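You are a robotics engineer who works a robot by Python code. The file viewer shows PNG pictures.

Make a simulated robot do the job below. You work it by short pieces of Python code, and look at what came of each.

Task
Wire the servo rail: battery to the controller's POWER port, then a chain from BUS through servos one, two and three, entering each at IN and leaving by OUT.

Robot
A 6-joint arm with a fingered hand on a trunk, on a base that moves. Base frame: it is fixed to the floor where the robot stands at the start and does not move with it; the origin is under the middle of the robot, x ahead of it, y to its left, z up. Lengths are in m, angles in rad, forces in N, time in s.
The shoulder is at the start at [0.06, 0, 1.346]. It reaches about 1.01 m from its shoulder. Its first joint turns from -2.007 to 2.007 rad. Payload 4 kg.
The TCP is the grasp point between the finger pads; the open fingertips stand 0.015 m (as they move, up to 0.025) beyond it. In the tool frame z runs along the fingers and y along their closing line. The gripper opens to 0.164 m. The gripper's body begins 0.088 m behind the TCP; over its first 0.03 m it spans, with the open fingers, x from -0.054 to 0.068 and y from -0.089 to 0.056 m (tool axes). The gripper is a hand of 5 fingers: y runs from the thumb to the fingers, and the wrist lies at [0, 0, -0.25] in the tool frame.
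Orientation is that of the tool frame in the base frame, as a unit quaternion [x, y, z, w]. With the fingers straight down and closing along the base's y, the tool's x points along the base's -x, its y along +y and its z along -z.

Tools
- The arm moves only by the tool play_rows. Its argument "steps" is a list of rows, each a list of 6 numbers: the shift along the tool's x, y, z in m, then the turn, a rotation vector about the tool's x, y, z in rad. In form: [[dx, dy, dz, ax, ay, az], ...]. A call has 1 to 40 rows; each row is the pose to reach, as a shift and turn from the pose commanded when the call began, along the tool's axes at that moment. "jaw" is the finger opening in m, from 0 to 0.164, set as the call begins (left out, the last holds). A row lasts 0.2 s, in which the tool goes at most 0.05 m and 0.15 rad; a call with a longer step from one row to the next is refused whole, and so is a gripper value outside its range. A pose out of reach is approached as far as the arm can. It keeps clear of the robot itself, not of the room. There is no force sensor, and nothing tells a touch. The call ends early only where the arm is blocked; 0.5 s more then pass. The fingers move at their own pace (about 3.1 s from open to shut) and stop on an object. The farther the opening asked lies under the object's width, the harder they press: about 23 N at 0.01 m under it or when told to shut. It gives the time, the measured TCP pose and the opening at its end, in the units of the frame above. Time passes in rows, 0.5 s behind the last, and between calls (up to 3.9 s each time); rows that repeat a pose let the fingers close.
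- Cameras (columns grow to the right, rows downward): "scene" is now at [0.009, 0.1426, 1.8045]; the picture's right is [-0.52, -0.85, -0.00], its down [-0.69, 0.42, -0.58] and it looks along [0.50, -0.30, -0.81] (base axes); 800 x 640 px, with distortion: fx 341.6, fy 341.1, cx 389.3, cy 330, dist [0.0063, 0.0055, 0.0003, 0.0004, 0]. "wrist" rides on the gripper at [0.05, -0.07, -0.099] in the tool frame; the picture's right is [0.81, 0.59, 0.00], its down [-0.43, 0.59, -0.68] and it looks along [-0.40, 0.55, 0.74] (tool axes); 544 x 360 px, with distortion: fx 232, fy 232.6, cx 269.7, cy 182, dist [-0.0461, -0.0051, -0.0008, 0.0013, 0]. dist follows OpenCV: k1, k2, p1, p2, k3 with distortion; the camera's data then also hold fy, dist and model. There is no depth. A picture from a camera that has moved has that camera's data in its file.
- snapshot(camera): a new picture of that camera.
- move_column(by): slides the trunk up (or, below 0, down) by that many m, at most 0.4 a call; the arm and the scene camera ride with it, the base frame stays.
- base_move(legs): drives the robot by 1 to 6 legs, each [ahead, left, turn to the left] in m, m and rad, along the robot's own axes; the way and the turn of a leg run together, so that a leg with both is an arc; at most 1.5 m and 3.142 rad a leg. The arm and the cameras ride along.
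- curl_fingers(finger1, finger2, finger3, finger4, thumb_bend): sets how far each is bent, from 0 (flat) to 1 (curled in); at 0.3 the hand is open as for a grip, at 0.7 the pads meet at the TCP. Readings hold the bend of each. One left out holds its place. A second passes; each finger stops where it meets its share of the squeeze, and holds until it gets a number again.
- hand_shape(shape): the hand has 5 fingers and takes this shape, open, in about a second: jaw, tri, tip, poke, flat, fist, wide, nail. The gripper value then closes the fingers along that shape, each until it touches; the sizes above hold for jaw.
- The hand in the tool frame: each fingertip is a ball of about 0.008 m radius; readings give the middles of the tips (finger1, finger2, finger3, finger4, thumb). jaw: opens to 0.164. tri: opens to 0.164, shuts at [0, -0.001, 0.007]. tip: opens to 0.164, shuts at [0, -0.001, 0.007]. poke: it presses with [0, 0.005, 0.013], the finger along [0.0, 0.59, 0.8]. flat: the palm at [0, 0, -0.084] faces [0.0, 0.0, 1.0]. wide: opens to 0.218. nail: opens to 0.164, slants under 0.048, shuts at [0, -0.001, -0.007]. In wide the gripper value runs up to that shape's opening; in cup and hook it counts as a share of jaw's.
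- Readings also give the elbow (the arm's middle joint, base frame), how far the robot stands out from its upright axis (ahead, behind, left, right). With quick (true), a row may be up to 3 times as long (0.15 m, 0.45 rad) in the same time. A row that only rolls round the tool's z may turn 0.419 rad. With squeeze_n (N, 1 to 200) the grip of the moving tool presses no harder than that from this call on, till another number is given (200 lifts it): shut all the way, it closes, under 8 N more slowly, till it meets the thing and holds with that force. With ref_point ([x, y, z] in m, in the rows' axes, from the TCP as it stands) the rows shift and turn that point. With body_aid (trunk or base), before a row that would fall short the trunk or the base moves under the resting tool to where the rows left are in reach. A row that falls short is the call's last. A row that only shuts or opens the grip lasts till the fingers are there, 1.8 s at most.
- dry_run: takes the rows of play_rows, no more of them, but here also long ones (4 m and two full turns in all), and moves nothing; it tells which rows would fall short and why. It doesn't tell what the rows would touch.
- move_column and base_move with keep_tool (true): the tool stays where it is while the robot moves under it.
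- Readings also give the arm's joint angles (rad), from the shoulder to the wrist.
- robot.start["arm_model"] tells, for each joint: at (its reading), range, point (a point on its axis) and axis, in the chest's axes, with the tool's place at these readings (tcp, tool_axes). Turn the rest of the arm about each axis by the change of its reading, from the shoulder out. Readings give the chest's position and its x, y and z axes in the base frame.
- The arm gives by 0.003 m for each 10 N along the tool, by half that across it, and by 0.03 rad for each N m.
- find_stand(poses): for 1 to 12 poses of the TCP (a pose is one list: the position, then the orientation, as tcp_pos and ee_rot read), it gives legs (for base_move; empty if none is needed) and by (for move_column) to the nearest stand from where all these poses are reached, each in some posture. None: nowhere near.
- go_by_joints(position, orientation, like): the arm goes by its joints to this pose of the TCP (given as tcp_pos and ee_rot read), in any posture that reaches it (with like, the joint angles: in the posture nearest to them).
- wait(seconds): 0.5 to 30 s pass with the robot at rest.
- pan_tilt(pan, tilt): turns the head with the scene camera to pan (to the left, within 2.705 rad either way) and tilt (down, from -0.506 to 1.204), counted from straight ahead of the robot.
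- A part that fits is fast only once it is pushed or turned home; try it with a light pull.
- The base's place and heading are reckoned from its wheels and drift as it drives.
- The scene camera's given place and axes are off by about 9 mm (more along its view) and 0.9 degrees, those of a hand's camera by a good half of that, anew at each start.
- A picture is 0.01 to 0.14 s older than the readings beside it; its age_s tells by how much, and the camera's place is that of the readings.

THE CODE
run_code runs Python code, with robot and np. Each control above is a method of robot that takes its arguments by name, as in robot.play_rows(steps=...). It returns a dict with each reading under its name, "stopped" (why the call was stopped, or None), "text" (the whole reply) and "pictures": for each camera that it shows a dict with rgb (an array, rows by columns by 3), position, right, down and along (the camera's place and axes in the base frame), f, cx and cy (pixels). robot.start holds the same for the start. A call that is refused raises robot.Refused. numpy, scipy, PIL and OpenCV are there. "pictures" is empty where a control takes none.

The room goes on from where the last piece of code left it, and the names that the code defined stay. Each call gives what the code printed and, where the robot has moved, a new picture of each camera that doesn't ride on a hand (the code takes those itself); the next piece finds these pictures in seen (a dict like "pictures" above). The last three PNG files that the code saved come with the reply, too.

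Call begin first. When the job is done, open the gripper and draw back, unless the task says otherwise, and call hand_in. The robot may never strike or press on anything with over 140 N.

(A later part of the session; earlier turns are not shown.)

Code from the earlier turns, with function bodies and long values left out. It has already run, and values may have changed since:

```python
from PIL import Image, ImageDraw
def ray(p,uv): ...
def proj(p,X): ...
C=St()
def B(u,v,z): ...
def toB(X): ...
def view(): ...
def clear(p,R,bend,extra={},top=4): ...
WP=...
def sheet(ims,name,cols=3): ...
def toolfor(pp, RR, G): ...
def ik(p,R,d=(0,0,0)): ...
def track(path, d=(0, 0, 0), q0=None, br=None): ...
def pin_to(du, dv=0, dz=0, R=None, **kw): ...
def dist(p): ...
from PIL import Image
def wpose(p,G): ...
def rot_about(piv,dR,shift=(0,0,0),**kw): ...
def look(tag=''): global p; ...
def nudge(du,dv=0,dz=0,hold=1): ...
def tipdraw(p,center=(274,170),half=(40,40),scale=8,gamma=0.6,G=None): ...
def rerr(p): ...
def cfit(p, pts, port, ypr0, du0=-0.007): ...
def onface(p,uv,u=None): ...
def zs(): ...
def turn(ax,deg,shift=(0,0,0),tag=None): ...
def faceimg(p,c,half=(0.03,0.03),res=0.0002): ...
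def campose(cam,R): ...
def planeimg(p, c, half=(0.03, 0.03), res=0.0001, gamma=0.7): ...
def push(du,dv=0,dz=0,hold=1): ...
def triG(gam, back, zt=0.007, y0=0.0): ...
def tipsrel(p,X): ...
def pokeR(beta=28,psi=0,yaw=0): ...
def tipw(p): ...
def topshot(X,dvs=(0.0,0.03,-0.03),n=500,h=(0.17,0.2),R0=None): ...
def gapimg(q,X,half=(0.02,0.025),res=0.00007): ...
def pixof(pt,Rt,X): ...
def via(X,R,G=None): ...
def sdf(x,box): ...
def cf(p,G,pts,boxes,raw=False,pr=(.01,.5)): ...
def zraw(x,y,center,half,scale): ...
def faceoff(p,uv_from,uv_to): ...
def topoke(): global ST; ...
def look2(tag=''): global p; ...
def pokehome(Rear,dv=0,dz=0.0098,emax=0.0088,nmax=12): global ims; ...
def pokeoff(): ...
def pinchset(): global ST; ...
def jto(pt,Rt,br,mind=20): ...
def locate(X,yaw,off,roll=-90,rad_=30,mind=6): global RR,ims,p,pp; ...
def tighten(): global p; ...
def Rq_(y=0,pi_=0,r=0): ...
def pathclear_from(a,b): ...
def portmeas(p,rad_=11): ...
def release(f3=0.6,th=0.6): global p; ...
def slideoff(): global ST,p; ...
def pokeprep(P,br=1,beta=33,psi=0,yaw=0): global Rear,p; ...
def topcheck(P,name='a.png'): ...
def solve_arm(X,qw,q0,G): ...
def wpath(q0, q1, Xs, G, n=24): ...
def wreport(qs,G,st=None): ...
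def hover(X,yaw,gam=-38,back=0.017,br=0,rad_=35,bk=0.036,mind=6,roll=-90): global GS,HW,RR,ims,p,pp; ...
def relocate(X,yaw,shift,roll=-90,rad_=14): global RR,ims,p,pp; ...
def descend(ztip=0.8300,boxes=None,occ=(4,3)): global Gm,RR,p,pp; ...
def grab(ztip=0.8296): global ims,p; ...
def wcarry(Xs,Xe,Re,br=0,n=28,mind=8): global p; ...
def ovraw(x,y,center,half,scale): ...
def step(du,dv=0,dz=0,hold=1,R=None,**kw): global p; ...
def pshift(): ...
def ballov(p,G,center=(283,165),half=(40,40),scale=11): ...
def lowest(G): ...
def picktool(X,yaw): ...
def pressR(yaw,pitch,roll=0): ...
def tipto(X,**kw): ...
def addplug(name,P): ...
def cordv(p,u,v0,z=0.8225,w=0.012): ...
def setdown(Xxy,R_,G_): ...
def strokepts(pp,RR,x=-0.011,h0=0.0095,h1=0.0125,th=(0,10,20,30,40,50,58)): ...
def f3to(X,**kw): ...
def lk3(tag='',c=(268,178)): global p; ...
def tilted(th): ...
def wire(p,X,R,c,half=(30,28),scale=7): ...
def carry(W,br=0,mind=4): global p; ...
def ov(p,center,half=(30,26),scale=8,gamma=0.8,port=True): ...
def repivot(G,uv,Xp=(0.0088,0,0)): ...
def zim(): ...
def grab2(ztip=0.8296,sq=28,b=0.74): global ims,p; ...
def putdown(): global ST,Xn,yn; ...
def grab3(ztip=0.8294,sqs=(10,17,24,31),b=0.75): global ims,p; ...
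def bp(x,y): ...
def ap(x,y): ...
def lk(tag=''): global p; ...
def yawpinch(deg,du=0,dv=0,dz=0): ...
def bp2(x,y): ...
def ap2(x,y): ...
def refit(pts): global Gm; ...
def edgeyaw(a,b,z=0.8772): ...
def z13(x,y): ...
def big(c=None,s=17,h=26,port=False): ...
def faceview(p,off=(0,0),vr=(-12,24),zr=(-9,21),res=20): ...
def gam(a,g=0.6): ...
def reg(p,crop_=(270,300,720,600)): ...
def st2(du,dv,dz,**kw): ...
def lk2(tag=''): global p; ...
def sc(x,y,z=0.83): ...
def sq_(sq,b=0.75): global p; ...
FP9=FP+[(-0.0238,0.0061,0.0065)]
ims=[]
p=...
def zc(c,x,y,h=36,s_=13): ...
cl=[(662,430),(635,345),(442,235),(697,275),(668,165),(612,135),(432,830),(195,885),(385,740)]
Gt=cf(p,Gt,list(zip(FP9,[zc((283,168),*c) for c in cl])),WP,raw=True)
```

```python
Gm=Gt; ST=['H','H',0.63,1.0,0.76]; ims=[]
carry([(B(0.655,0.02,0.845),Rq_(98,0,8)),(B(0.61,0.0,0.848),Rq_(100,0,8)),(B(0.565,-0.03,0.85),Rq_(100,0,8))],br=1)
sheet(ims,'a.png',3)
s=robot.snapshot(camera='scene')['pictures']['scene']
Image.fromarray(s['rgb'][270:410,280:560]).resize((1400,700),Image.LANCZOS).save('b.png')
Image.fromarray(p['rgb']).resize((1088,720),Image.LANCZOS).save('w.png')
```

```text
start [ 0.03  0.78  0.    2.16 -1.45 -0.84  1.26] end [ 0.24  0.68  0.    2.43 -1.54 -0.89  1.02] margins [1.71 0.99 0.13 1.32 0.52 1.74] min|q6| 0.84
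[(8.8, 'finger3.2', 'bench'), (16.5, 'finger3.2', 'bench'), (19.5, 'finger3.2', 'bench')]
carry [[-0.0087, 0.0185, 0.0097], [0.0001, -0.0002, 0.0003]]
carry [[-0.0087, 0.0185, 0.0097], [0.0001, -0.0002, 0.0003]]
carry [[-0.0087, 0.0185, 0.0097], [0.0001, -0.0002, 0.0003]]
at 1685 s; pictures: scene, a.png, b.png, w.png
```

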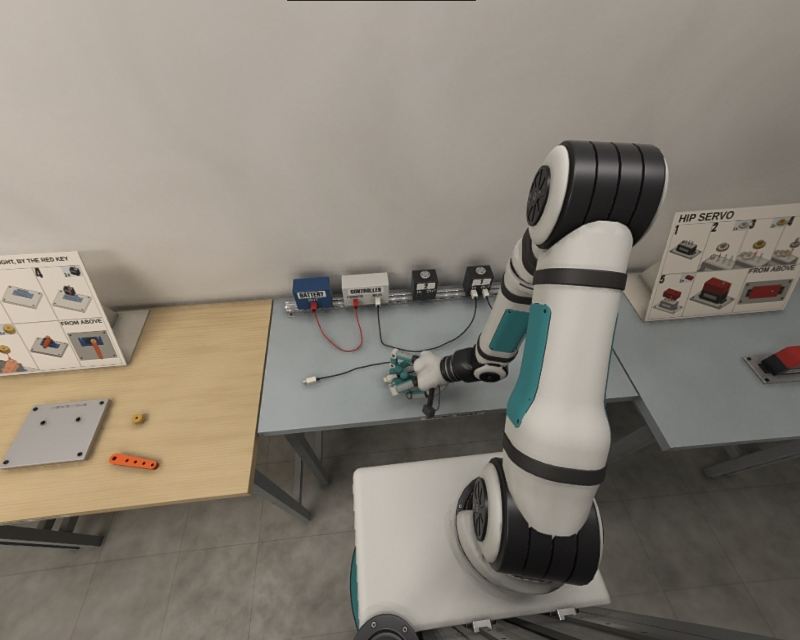

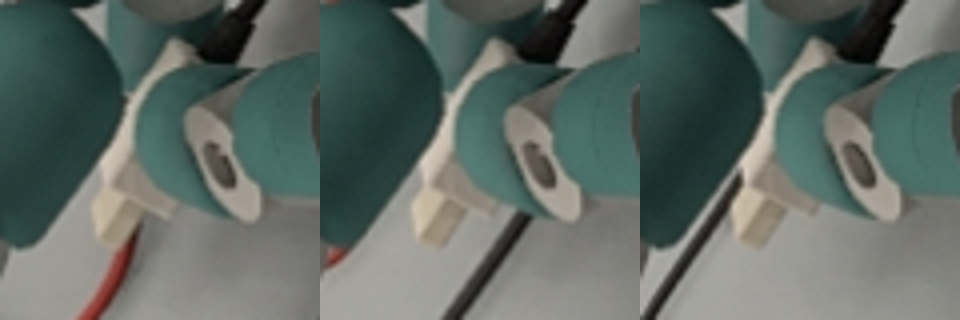

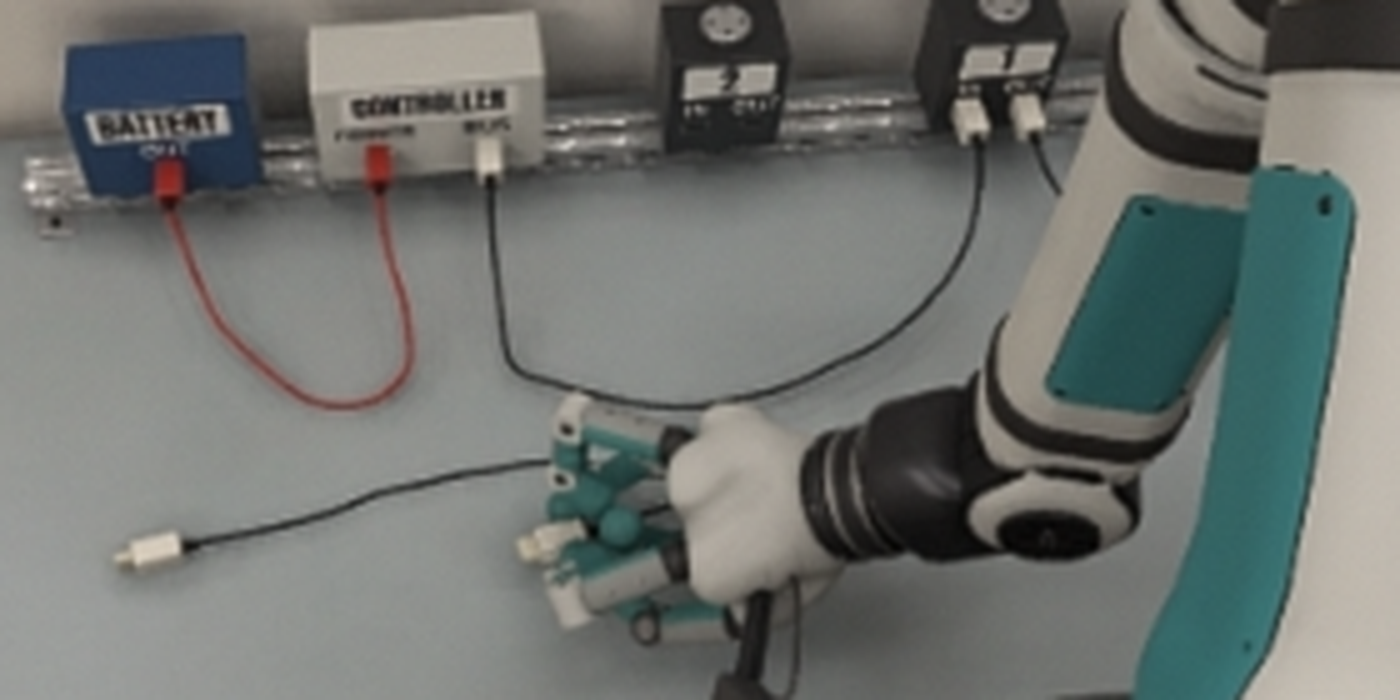

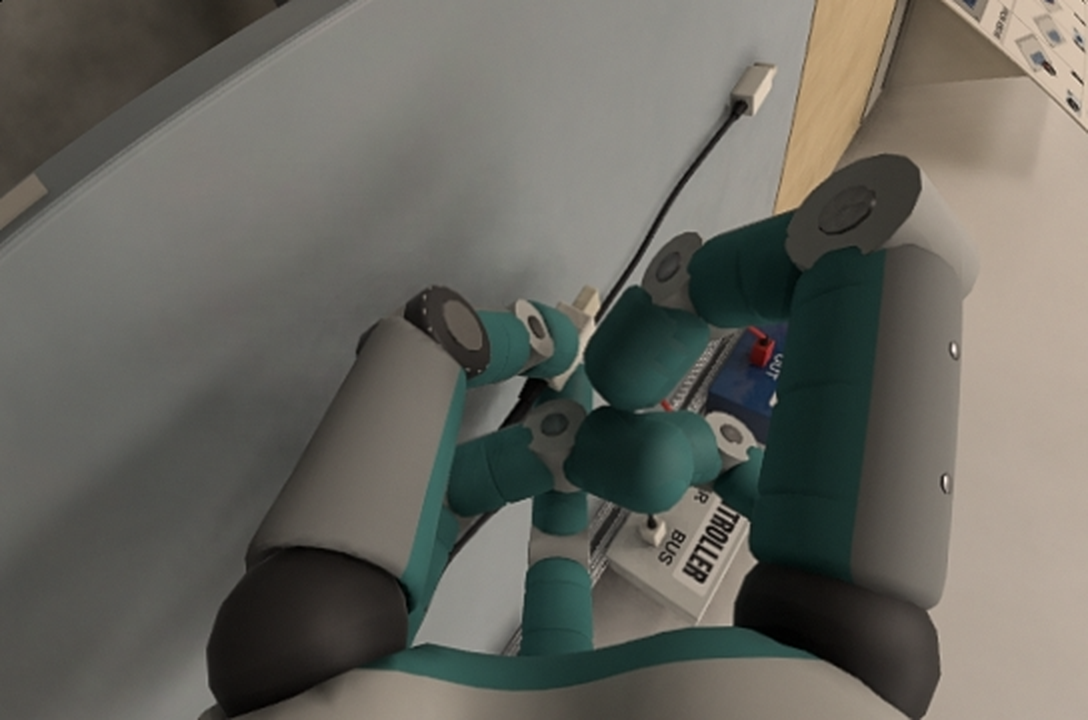

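```python
ims=[]; PW=B(0.8135,-0.151,0.8703)
carry([(B(0.60,-0.06,0.89),Rq_(85,0,5)),(B(0.66,-0.10,0.90),Rq_(55,0,3)),(B(0.72,-0.135,0.895),Rq_(25,0,0)),(B(0.765,-0.15,0.878),Rq_(0,0,0)),(PW+B(-0.028,0,0),Rq_(0,0,0))],br=1)
sheet(ims,'a.png',5)
Image.fromarray(p['rgb']).resize((1088,720),Image.LANCZOS).save('w.png')
Image.fromarray(ov(p,(290,150),(44,44),10,gamma=0.7,port=True)).save('b.png')
```

```text
start [ 0.24  0.68  0.    2.43 -1.54 -0.89  1.02] end [-0.33  0.75  0.    2.13  1.07 -0.81  0.55] margins [ 1.61  0.82 -0.05  1.32  0.5   1.98] min|q6| 0.81
[(21.5, 'finger3.2', 'bench'), (62.1, 'finger3.2', 'bench'), (67.1, 'thumb_bend.1', 'bench'), (43.6, 'finger1.0', 'ctl'), (23.1, 'finger1.0', 'ctl')]
carry [[-0.0087, 0.0185, 0.0097], [0.0001, -0.0002, 0.0003]]
Traceback (most recent call last):
  File "code377", line 2, in <module>
    carry([(B(0.60,-0.06,0.89),Rq_(85,0,5)),(B(0.66,-0.10,0.90),Rq_(55,0,3)),(B(0.72,-0.135,0.895),Rq_(25,0,0)),(B(0.765,-0.15,0.878),Rq_(0,0,0)),(PW+B(-0.028,0,0),Rq_(0,0,0))],br=1)
    ~~~~~^^^^^^^^^^^^^^^^^^^^^^^^^^^^^^^^^^^^^^^^^^^^^^^^^^^^^^^^^^^^^^^^^^^^^^^^^^^^^^^^^^^^^^^^^^^^^^^^^^^^^^^^^^^^^^^^^^^^^^^^^^^^^^^^^^^^^^^^^^^^^^^^^^^^^^^^^^^^^^^^^^^^^^^^^^^^^
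  File "code287", line 6, in carry
    sgo(pt,Rt,step=0.012,astep=0.06,mind=mind,hold=1); p=view(); ims.append(np.array(Image.fromarray(zz(p,center=(283,165),half=(40,40),scale=4,gamma=0.8)).rotate(180))); print('carry',p['tips'][[2,4]].tolist())
    ~~~^^^^^^^^^^^^^^^^^^^^^^^^^^^^^^^^^^^^^^^^^^^^^^
  File "code53", line 15, in sgo
    t=robot.dry_run(steps=rel(rows[:40]))['text']; assert 'every row is in reach' in t,t
                                                          ^^^^^^^^^^^^^^^^^^^^^^^^^^^^
AssertionError: would fall short: row 3, 4, 5, 6, 7, 8, 9 (row 3: joint 3 at its end (1 is at the shoulder); short by 0.004 m and 0.052 rad; the last pose is in reach with the trunk moved by 0.05 m; with body_aid the robot looks for a place from which the rows are in reach)
fingertips at the last pose, as now bent (base frame): [[0.603, -0.151, 0.935], [0.62, -0.178, 0.944], [0.645, -0.183, 0.903], [0.6, -0.169, 0.948], [0.627, -0.167, 0.904]]
at 1687 s; pictures: scene
```

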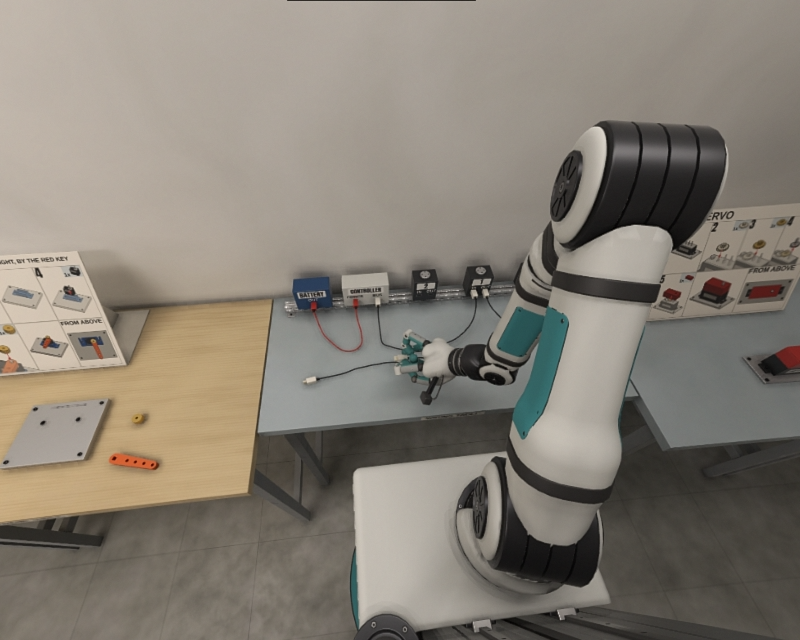

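```python
W=[(B(0.70,-0.075,0.895),Rq_(82,0,4)),(B(0.74,-0.115,0.895),Rq_(52,0,3)),(B(0.755,-0.14,0.89),Rq_(25,0,0)),(B(0.768,-0.15,0.878),Rq_(0,0,0)),(PW+B(-0.028,0,0),Rq_(0,0,0))]
path=[(C.p,C.R)]+[toolfor(X,R,Gm) for X,R in W]; print(track(path,br=1)); print([pathclear_from(a,b) for a,b in zip(path[:-1],path[1:])])
```

```text
start [ 0.28  0.54  0.    2.53 -1.31 -0.9   1.01] end [-0.33  0.75  0.    2.13  1.07 -0.81  0.55] margins [1.61 0.86 0.03 1.52 0.52 1.8 ] min|q6| 0.79
[(62.1, 'finger3.2', 'bench'), (67.3, 'finger3.2', 'bench'), (62.1, 'thumb_bend.1', 'bench'), (40.8, 'finger1.0', 'ctl'), (23.1, 'finger1.0', 'ctl')]
at 1687 s; pictures: none, as the robot has not moved
```

```python
ims=[]; carry(W,br=1)
sheet(ims,'a.png',5)
Image.fromarray(p['rgb']).resize((1088,720),Image.LANCZOS).save('w.png')
Image.fromarray(ov(p,(290,150),(44,44),10,gamma=0.7,port=True)).save('b.png')
```

```text
start [ 0.28  0.54  0.    2.53 -1.31 -0.9   1.01] end [-0.33  0.75  0.    2.13  1.07 -0.81  0.55] margins [1.61 0.86 0.03 1.52 0.52 1.8 ] min|q6| 0.79
[(62.1, 'finger3.2', 'bench'), (67.3, 'finger3.2', 'bench'), (62.1, 'thumb_bend.1', 'bench'), (40.8, 'finger1.0', 'ctl'), (23.1, 'finger1.0', 'ctl')]
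carry [[-0.0087, 0.0195, 0.0097], [0.0001, -0.0002, 0.0003]]
carry [[-0.0087, 0.0195, 0.0097], [0.0001, -0.0002, 0.0003]]
carry [[-0.0087, 0.0195, 0.0097], [0.0001, -0.0002, 0.0003]]
carry [[-0.0083, 0.0199, 0.0101], [-0.0001, -0.0009, -0.001]]
carry [[-0.0083, 0.0199, 0.0101], [-0.0001, -0.0009, -0.001]]
at 1697 s; pictures: scene, a.png, w.png, b.png
```

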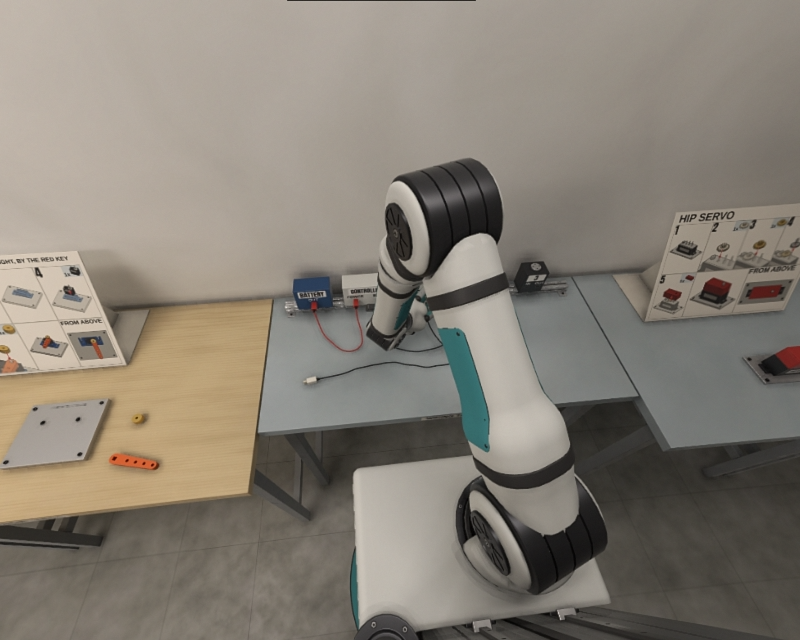

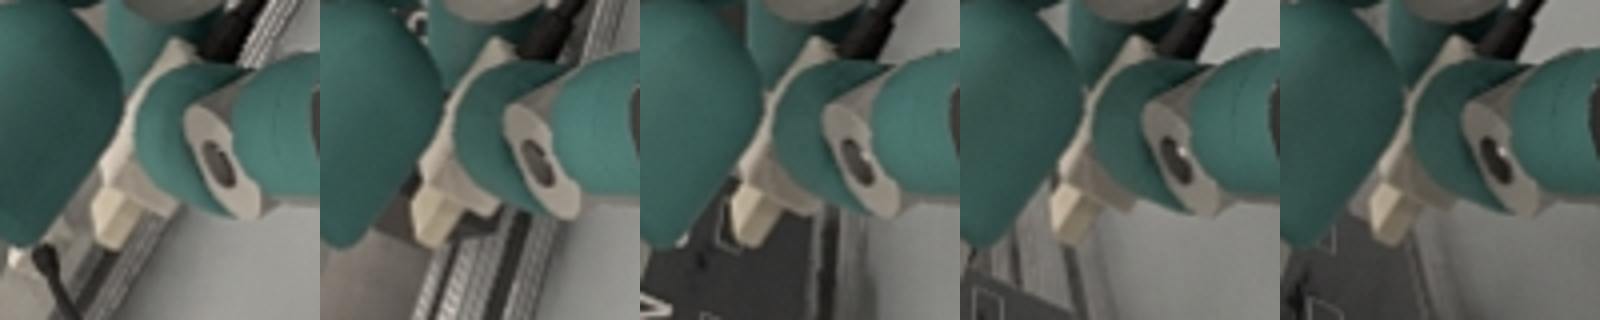

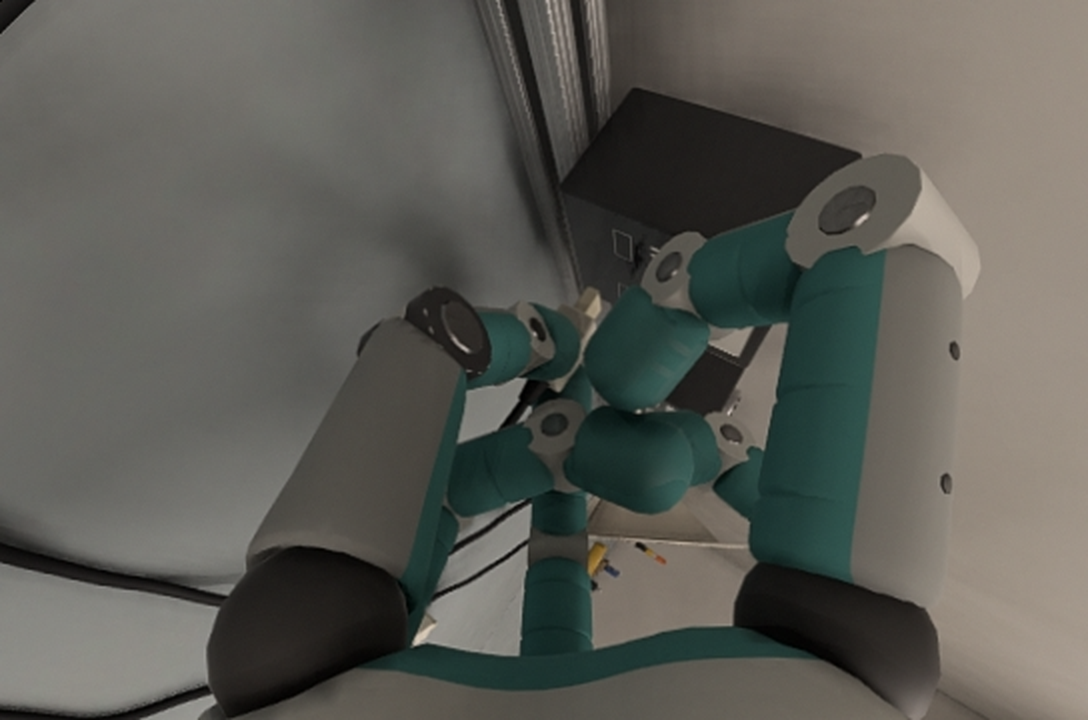

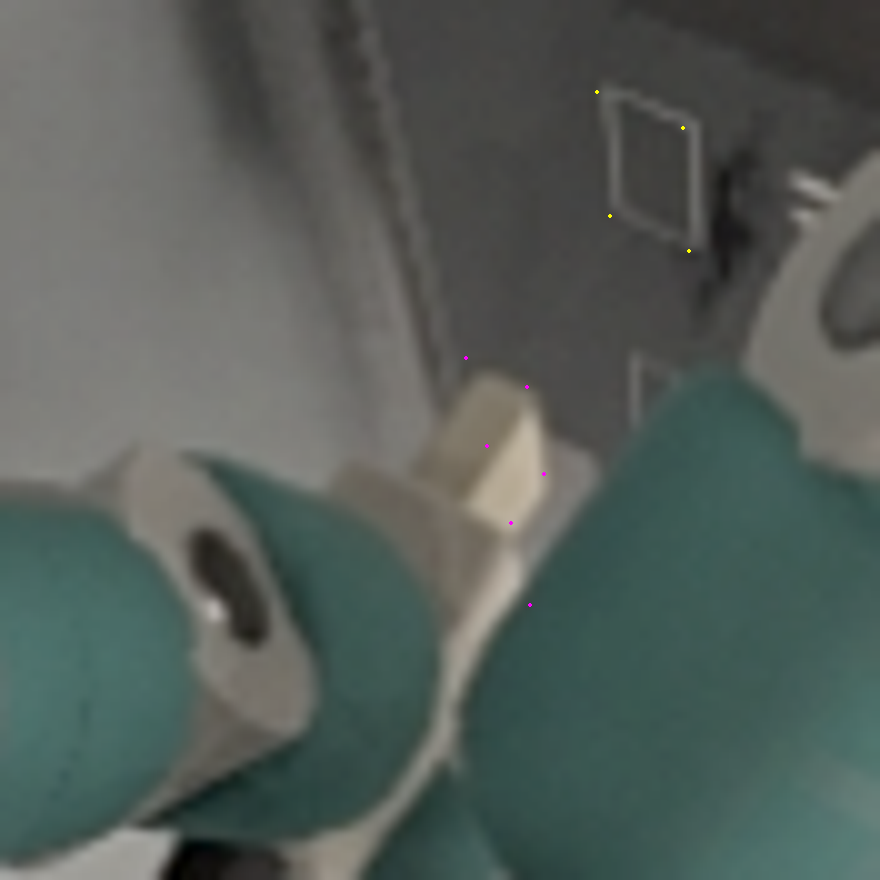

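```python
Image.fromarray(ov(p,(283,168),(36,36),13,gamma=0.7,port=False)).save('a.png')
```

```text
at 1697 s; pictures: a.png
```

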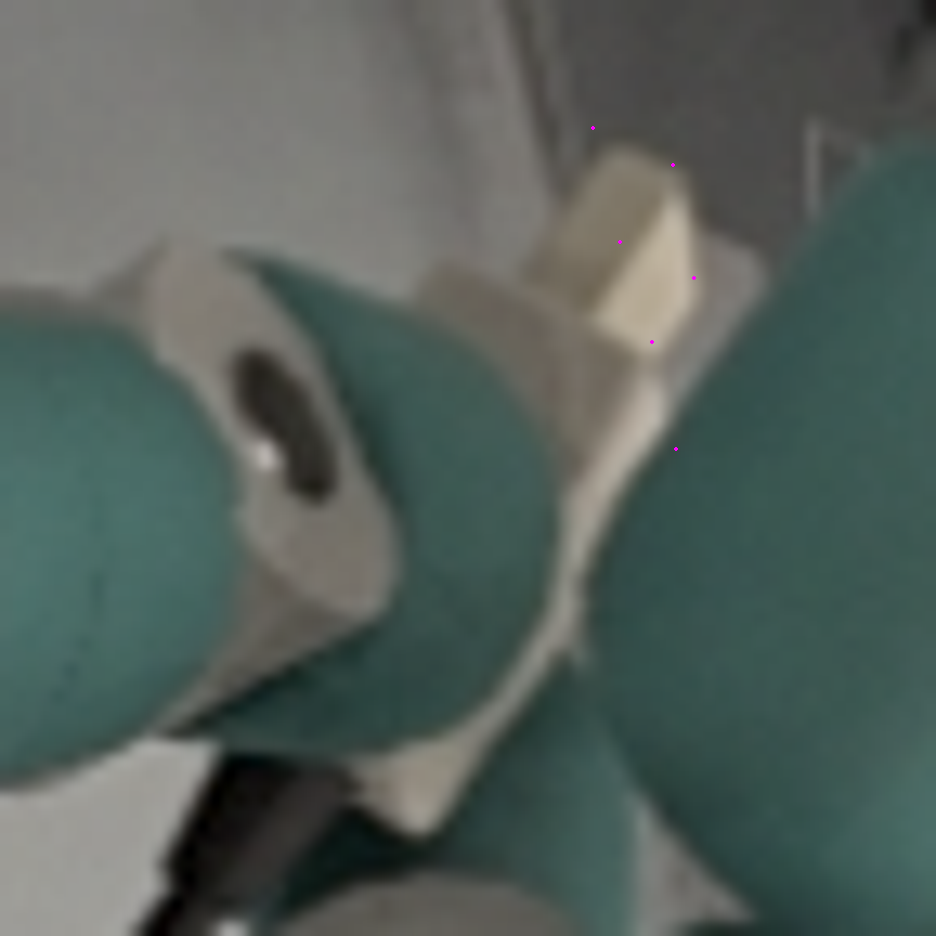

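```python
pts=[((0,0.0061,0.0065),(648,365)),((0,0.0061,-0.0065),(432,258)),((0.0088,-0.0059,0.0023),(700,278)),((0.0088,0.0059,0.0023),(682,180)),((0.0088,0.0059,-0.0023),(615,143)),((-0.0238,-0.0061,0.0065),(425,840)),((0,0.0059,0.0023),(592,318)),((0,0.0059,-0.0023),(520,280)),((-0.0318,0,0),(200,893))]
Gt=cf(p,Gm,[(X,zc((283,168),*c)) for X,c in pts],WP,raw=True)
ballov(p,Gt).save('a.png')
cs=[onface(p,zc((290,150),*c,h=44,s_=10)) for c in [(607,85),(697,122),(698,247),(618,212)]]
print((np.array([toB(x-PW) for x in cs])*1e3).round(1), toB(ray(p,proj(p,PW))[1]).round(2))
```

```text
res [ 1.   0.1  0.2 -1.2  0.1  0.1  0.2  0.  -0.8 -0.4 -0.1  0.3 -0.4  0.7 -1.   0.2  0.3 -0.8] sdf [np.float64(6.4), np.float64(6.3)] sd [0.2 0.3 0.5] [1.4 1.1 1.1]
  tip [13.9  5.3 23.7] ypr [ 2.7 -1.1  2.8] [[-17.9, -12.5, 3.8], [-17.2, 12.4, 2.3]]
[[-0.   8.4 -2.4]
 [-0.   8.4  4.2]
 [-0.  -6.2  3.9]
 [-0.  -6.1 -2.5]] [ 0.47 -0.82 -0.32]
at 1697 s; pictures: a.png
```

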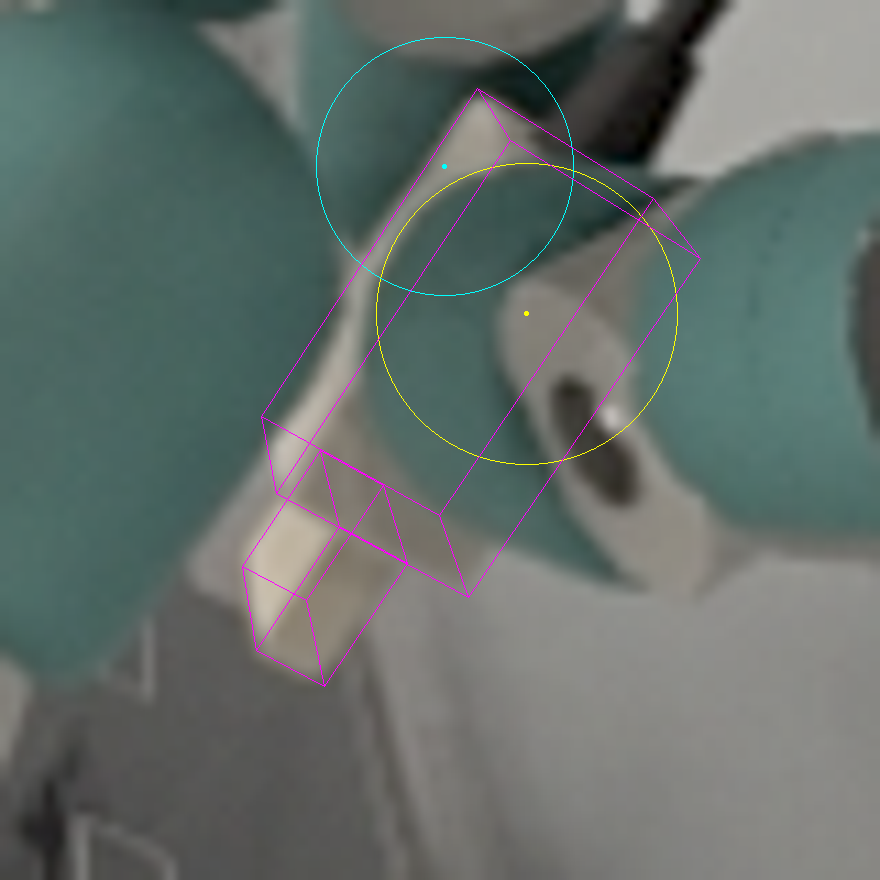

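```python
Gm=Gt; PW=PW+B(0,0.0005,0.0003); RI=Rq_(0,0,0); CEN=(294,146); SHP=np.array([0,0.0061,0.0]); ims=[]
pin_to(-0.018,0,0,step=0.004,astep=0.03,hold=2); p=view(); pref=p; pA=p
print(clear(*toolfor(PW+B(-0.002,0,0),RI,Gm),ST,top=4))
Image.fromarray(gam(faceview(pA,vr=(-14,22),zr=(-24,16)))).save('a.png')
Image.fromarray(ov(p,(296,140),(30,30),15,gamma=0.6,port=True)).save('b.png')
```

```text
[(2.2, 'finger1.0', 'ctl'), (11.2, 'finger2.1', 's2'), (13.7, 'thumb_bend.2', 's2'), (20.1, 'finger3.2', 's2')]
at 1698 s; pictures: scene, a.png, b.png
```

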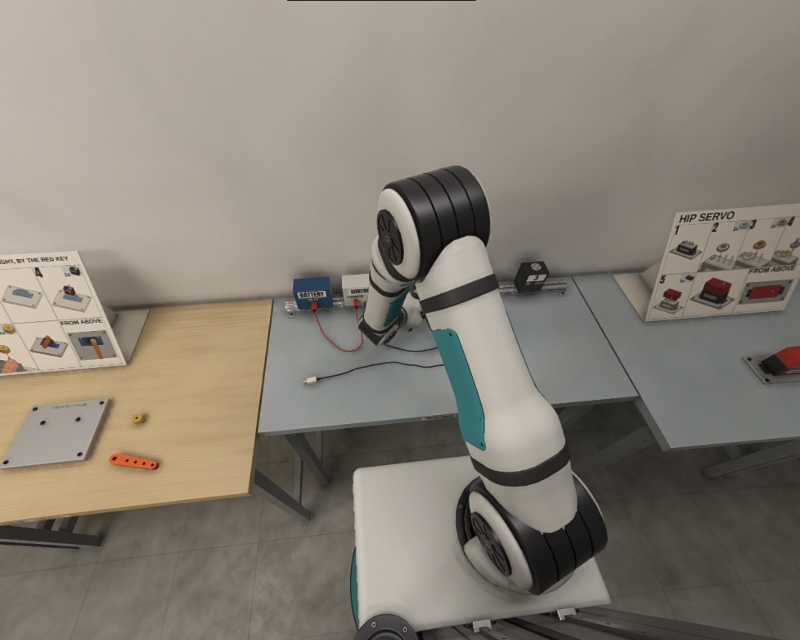

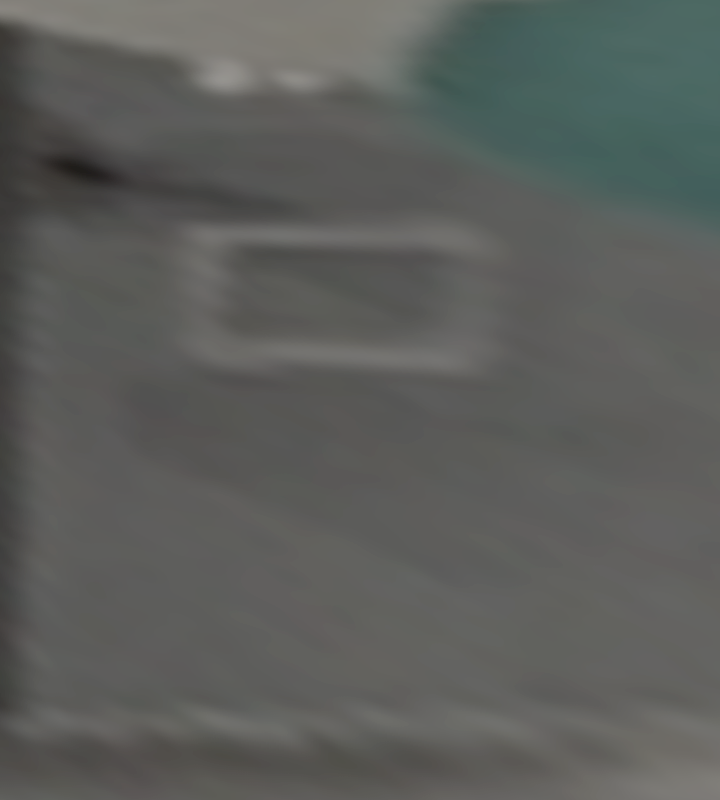

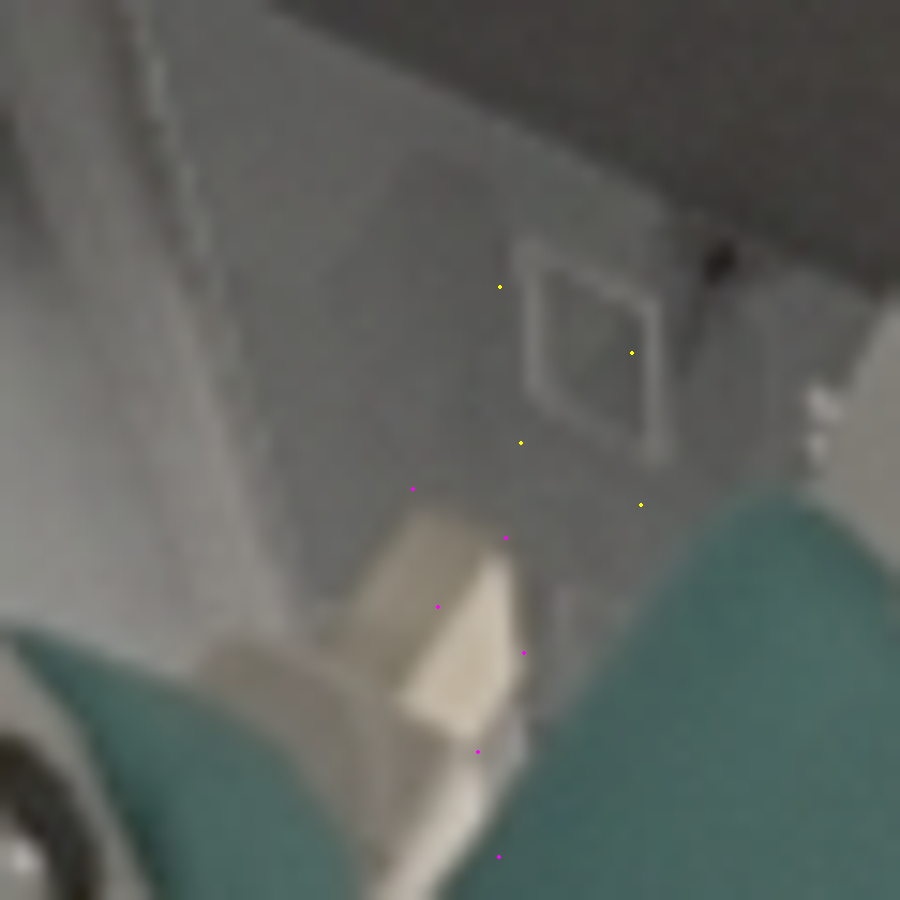

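```python
ims=[]
for k in range(4):
    C.r=robot.wait(seconds=1.5); p=view(); print(C.r['time_s'],C.r['bend'],(p['tips'][[2,4]]*1e3).round(1).tolist(),round(dist(p),1),pshift()); ims.append(ov(p,(283,168),(36,36),5,gamma=0.7,port=False))
sheet(ims,'a.png',4)
```

```text
1699.7 [0.75, 0.75, 0.62, 1.0, 0.77] [[-8.3, 19.9, 10.1], [-0.1, -0.9, -1.0]] 25.0 [0. 0.]
1701.2 [0.75, 0.75, 0.62, 1.0, 0.77] [[-8.3, 19.9, 10.1], [-0.1, -0.9, -1.0]] 25.0 [0. 0.]
1702.7 [0.75, 0.75, 0.62, 1.0, 0.77] [[-8.3, 19.9, 10.1], [-0.1, -0.9, -1.0]] 25.0 [0. 0.]
1704.2 [0.75, 0.75, 0.62, 1.0, 0.77] [[-8.3, 19.9, 10.1], [-0.1, -0.9, -1.0]] 25.0 [0. 0.]
at 1704 s; pictures: scene, a.png
```

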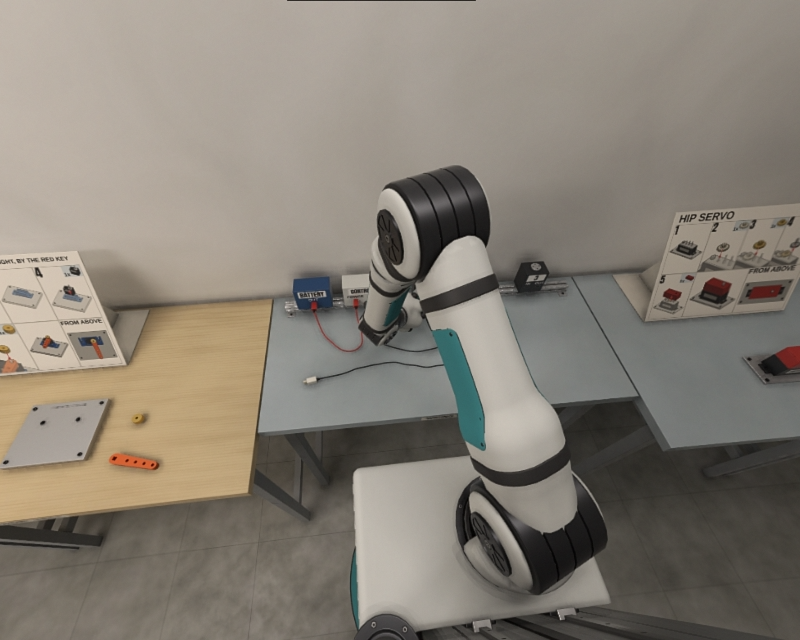

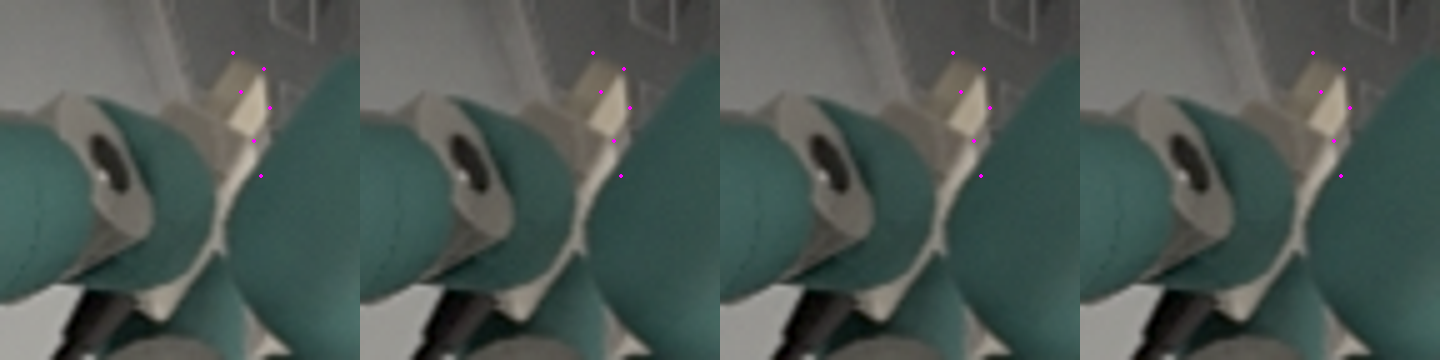

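```python
VR=(-14,28); ZR=(-26,14)
def prof(F):
    g=F.astype(np.float32).mean(2); return g
FREF=faceview(pA,vr=VR,zr=ZR); OC=(336+120,298-40)
def reg(p,crop_=None):
    F=faceview(p,vr=VR,zr=ZR); g=prof(F); g0=prof(FREF)
    def m1(a,b,c,h,sr):
        t=b[c-h:c+h]; t=t-t.mean(); best=[]
        for d in range(-sr,sr+1):
            w=a[max(c-h+d,0):c+h+d]
            if len(w)!=2*h: best.append(-1); continue
            w=w-w.mean(); best.append(float(w@t/np.linalg.norm(w)/np.linalg.norm(t)))
        k=int(np.argmax(best)); return k-sr,best[k]
    dx,c1=m1(g[300:600].mean(0),g0[300:600].mean(0),140,45,130)
    x0=max(140+dx+30,0); dy,c2=m1(g[:,x0:x0+160].mean(1),g0[:,170:330].mean(1),695,45,55)
    F=faceview(p,off=(-dx/20,-dy/20),vr=VR,zr=ZR); im=Image.fromarray(gam(F,0.65)); d=ImageDraw.Draw(im)
    for sx in (-1,1):
        for sy in (-1,1):
            x,y=OC[0]+sx*118,OC[1]+sy*46; d.line([x-sx*12,y,x,y,x,y-sy*12],fill=(255,255,0))
    print('   reg',dx/20,dy/20,round(c1,2),round(c2,2)); return np.array(im.crop((260,150,840,500)))
ims=[reg(pA)]
for du in (-14,-12,-10.5,-9.3,-8.2): st2(du,0,-3)
sheet(ims,'a.png',3)
```

```text
reg 0.0 0.0 1.0 1.0
(-14, 0, -3) err [ 0.3 -2.3  1.1] tips [[-8.3, 19.9, 10.1], [-0.1, -0.9, -1.0]] shift [-0.2  0.2]
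   reg 0.75 -0.25 1.0 1.0
(-12, 0, -3) err [-0.7 -2.9  1.2] tips [[-8.3, 19.9, 10.1], [-0.1, -0.9, -1.0]] shift [0.2 0. ]
   reg 3.7 1.35 1.0 0.99
(-10.5, 0, -3) err [-0.6 -2.9  0.8] tips [[-8.3, 19.9, 10.1], [-0.1, -0.9, -1.0]] shift [0.2 0. ]
   reg 1.95 2.0 1.0 1.0
(-9.3, 0, -3) err [-0.3 -3.1  1.1] tips [[-8.3, 19.9, 10.1], [-0.1, -0.9, -1.0]] shift [0.2 0. ]
   reg 1.9 0.05 1.0 0.97
(-8.2, 0, -3) err [-0.1 -2.1 -0.4] tips [[-8.3, 19.9, 10.1], [-0.1, -0.9, -1.0]] shift [0. 0.]
   reg 1.5 0.55 1.0 0.98
at 1707 s; pictures: scene, a.png
```

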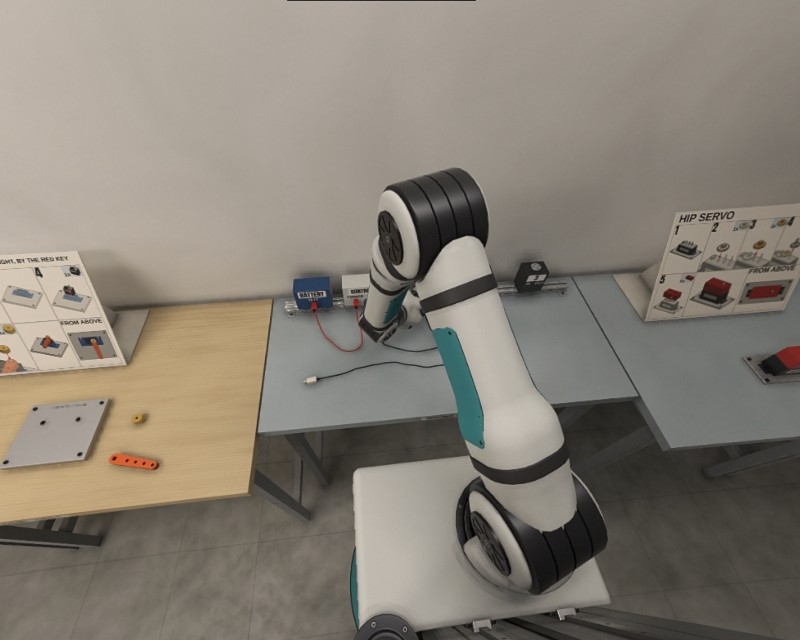

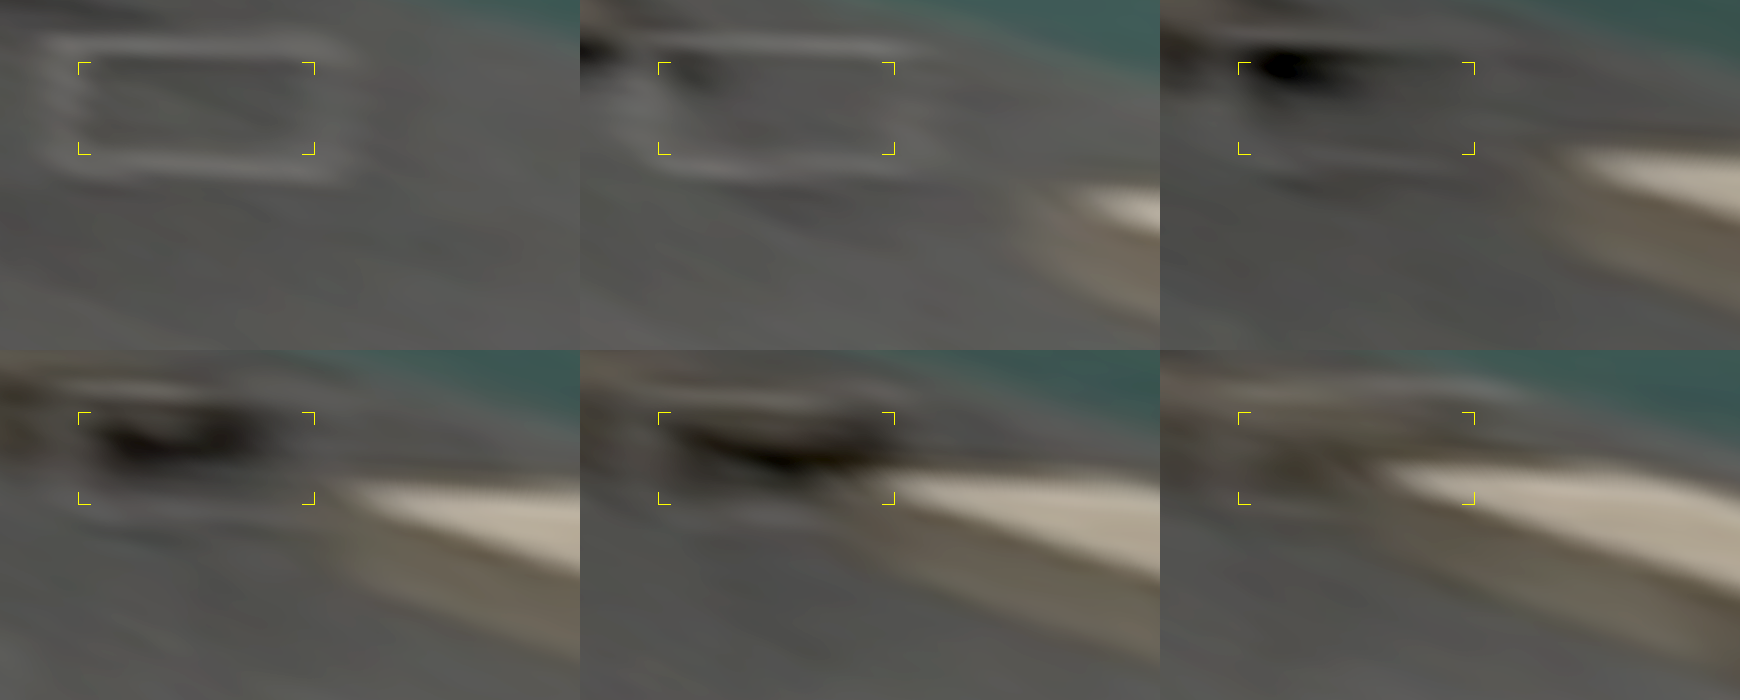

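```python
ims=ims[-1:]
for du in (-7.2,-6.2,-5.2): st2(du,0.8,-3.2)
sheet(ims,'a.png',2); print(clear((p['pt']+p['pm'])/2,C.R,ST,top=3))
Image.fromarray(ov(p,(296,140),(30,30),15,gamma=0.6,port=False)).save('b.png')
```

```text
(-7.2, 0.8, -3.2) err [-0.7 -3.4 -0.5] tips [[-8.3, 19.9, 10.1], [-0.1, -0.9, -1.0]] shift [0.2 0.6]
   reg 1.9 1.05 1.0 0.98
(-6.2, 0.8, -3.2) err [-1.9 -1.9 -0.2] tips [[-9.9, 18.6, 10.2], [0.5, 0.1, -1.7]] shift [0. 1.]
   reg 1.35 1.2 1.0 0.95
(-5.2, 0.8, -3.2) err [-2.6 -1.5  0.1] tips [[-10.3, 20.4, 10.4], [0.5, 0.1, -1.7]] shift [-0.2  1.6]
   reg 1.05 1.25 0.99 0.9
[(2.7, 'finger1.0', 'ctl'), (16.5, 'finger2.1', 's2'), (19.5, 'thumb_bend.2', 's2')]
at 1709 s; pictures: scene, a.png, b.png
```

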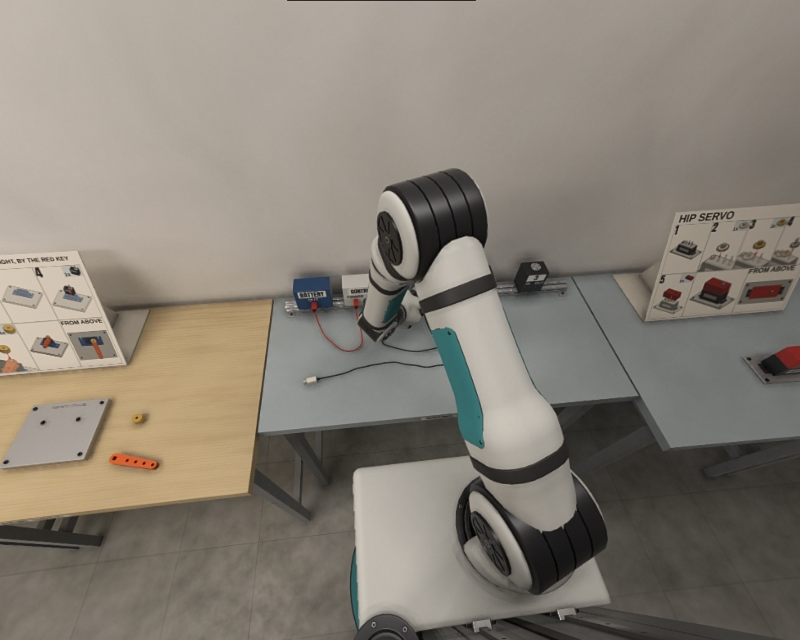

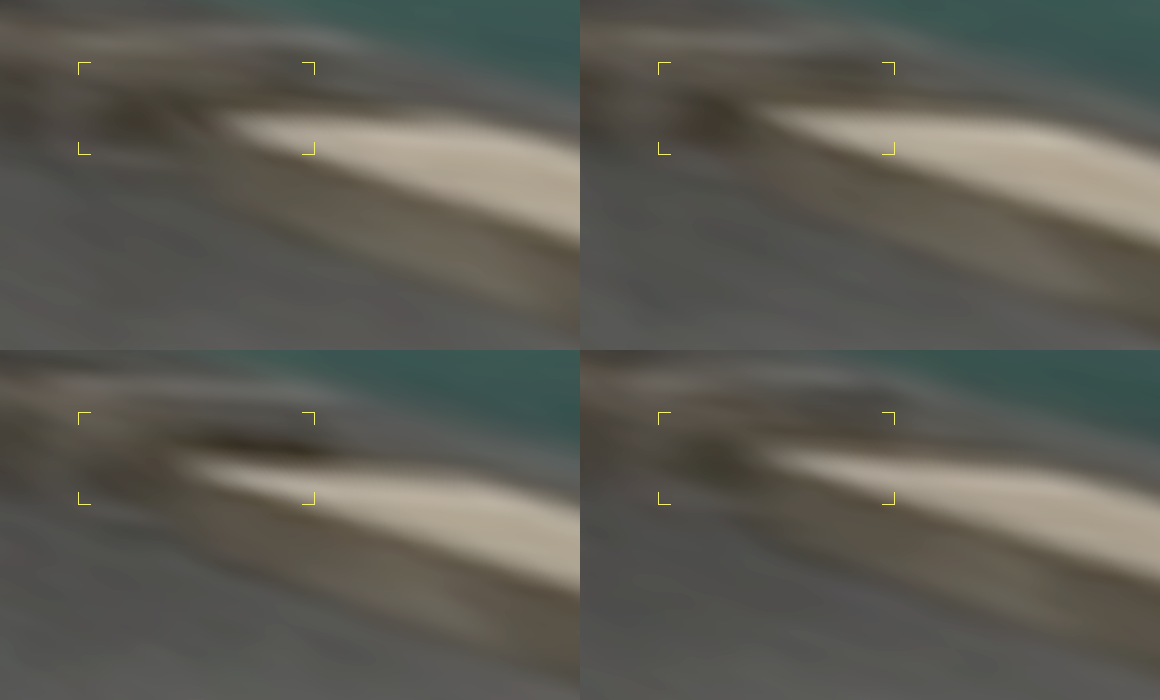

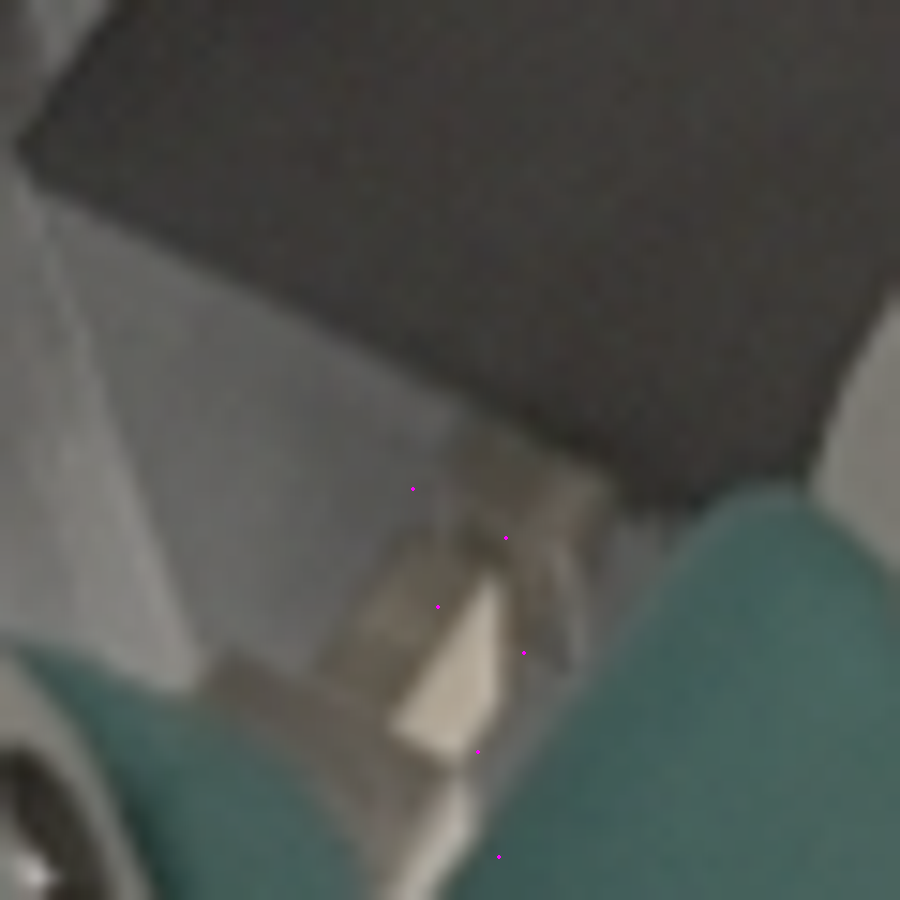

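```python
ims=[]; st2(-11,0.8,-3.0)
for y,pi_ in ((0,0),(3,0),(3,2),(4,2)):
    print(y,pi_,[clear(*toolfor(PW+B(du*1e-3,0.0045-0.002,-0.001),Rq_(y,pi_,0),Gm),ST,top=2) for du in (-6,-2)])
```

```text
(-11, 0.8, -3.0) err [-0.7 -3.1 -0.3] tips [[-10.3, 20.4, 10.4], [0.5, 0.1, -1.7]] shift [-0.4  0.8]
   reg 2.5 1.0 1.0 1.0
0 0 [[(-0.3, 'finger1.0', 'ctl'), (15.0, 'finger2.1', 's2')], [(-0.5, 'finger1.0', 'ctl'), (11.0, 'finger2.1', 's2')]]
3 0 [[(0.8, 'finger1.0', 'ctl'), (15.1, 'finger2.1', 's2')], [(-0.6, 'finger1.0', 'ctl'), (11.1, 'finger2.1', 's2')]]
3 2 [[(-0.2, 'finger1.0', 'ctl'), (13.3, 'finger2.1', 's2')], [(-0.9, 'finger1.0', 'ctl'), (9.4, 'finger2.1', 's2')]]
4 2 [[(0.3, 'finger1.0', 'ctl'), (13.3, 'finger2.1', 's2')], [(-0.9, 'finger1.0', 'ctl'), (9.4, 'finger2.1', 's2')]]
at 1710 s; pictures: scene
```

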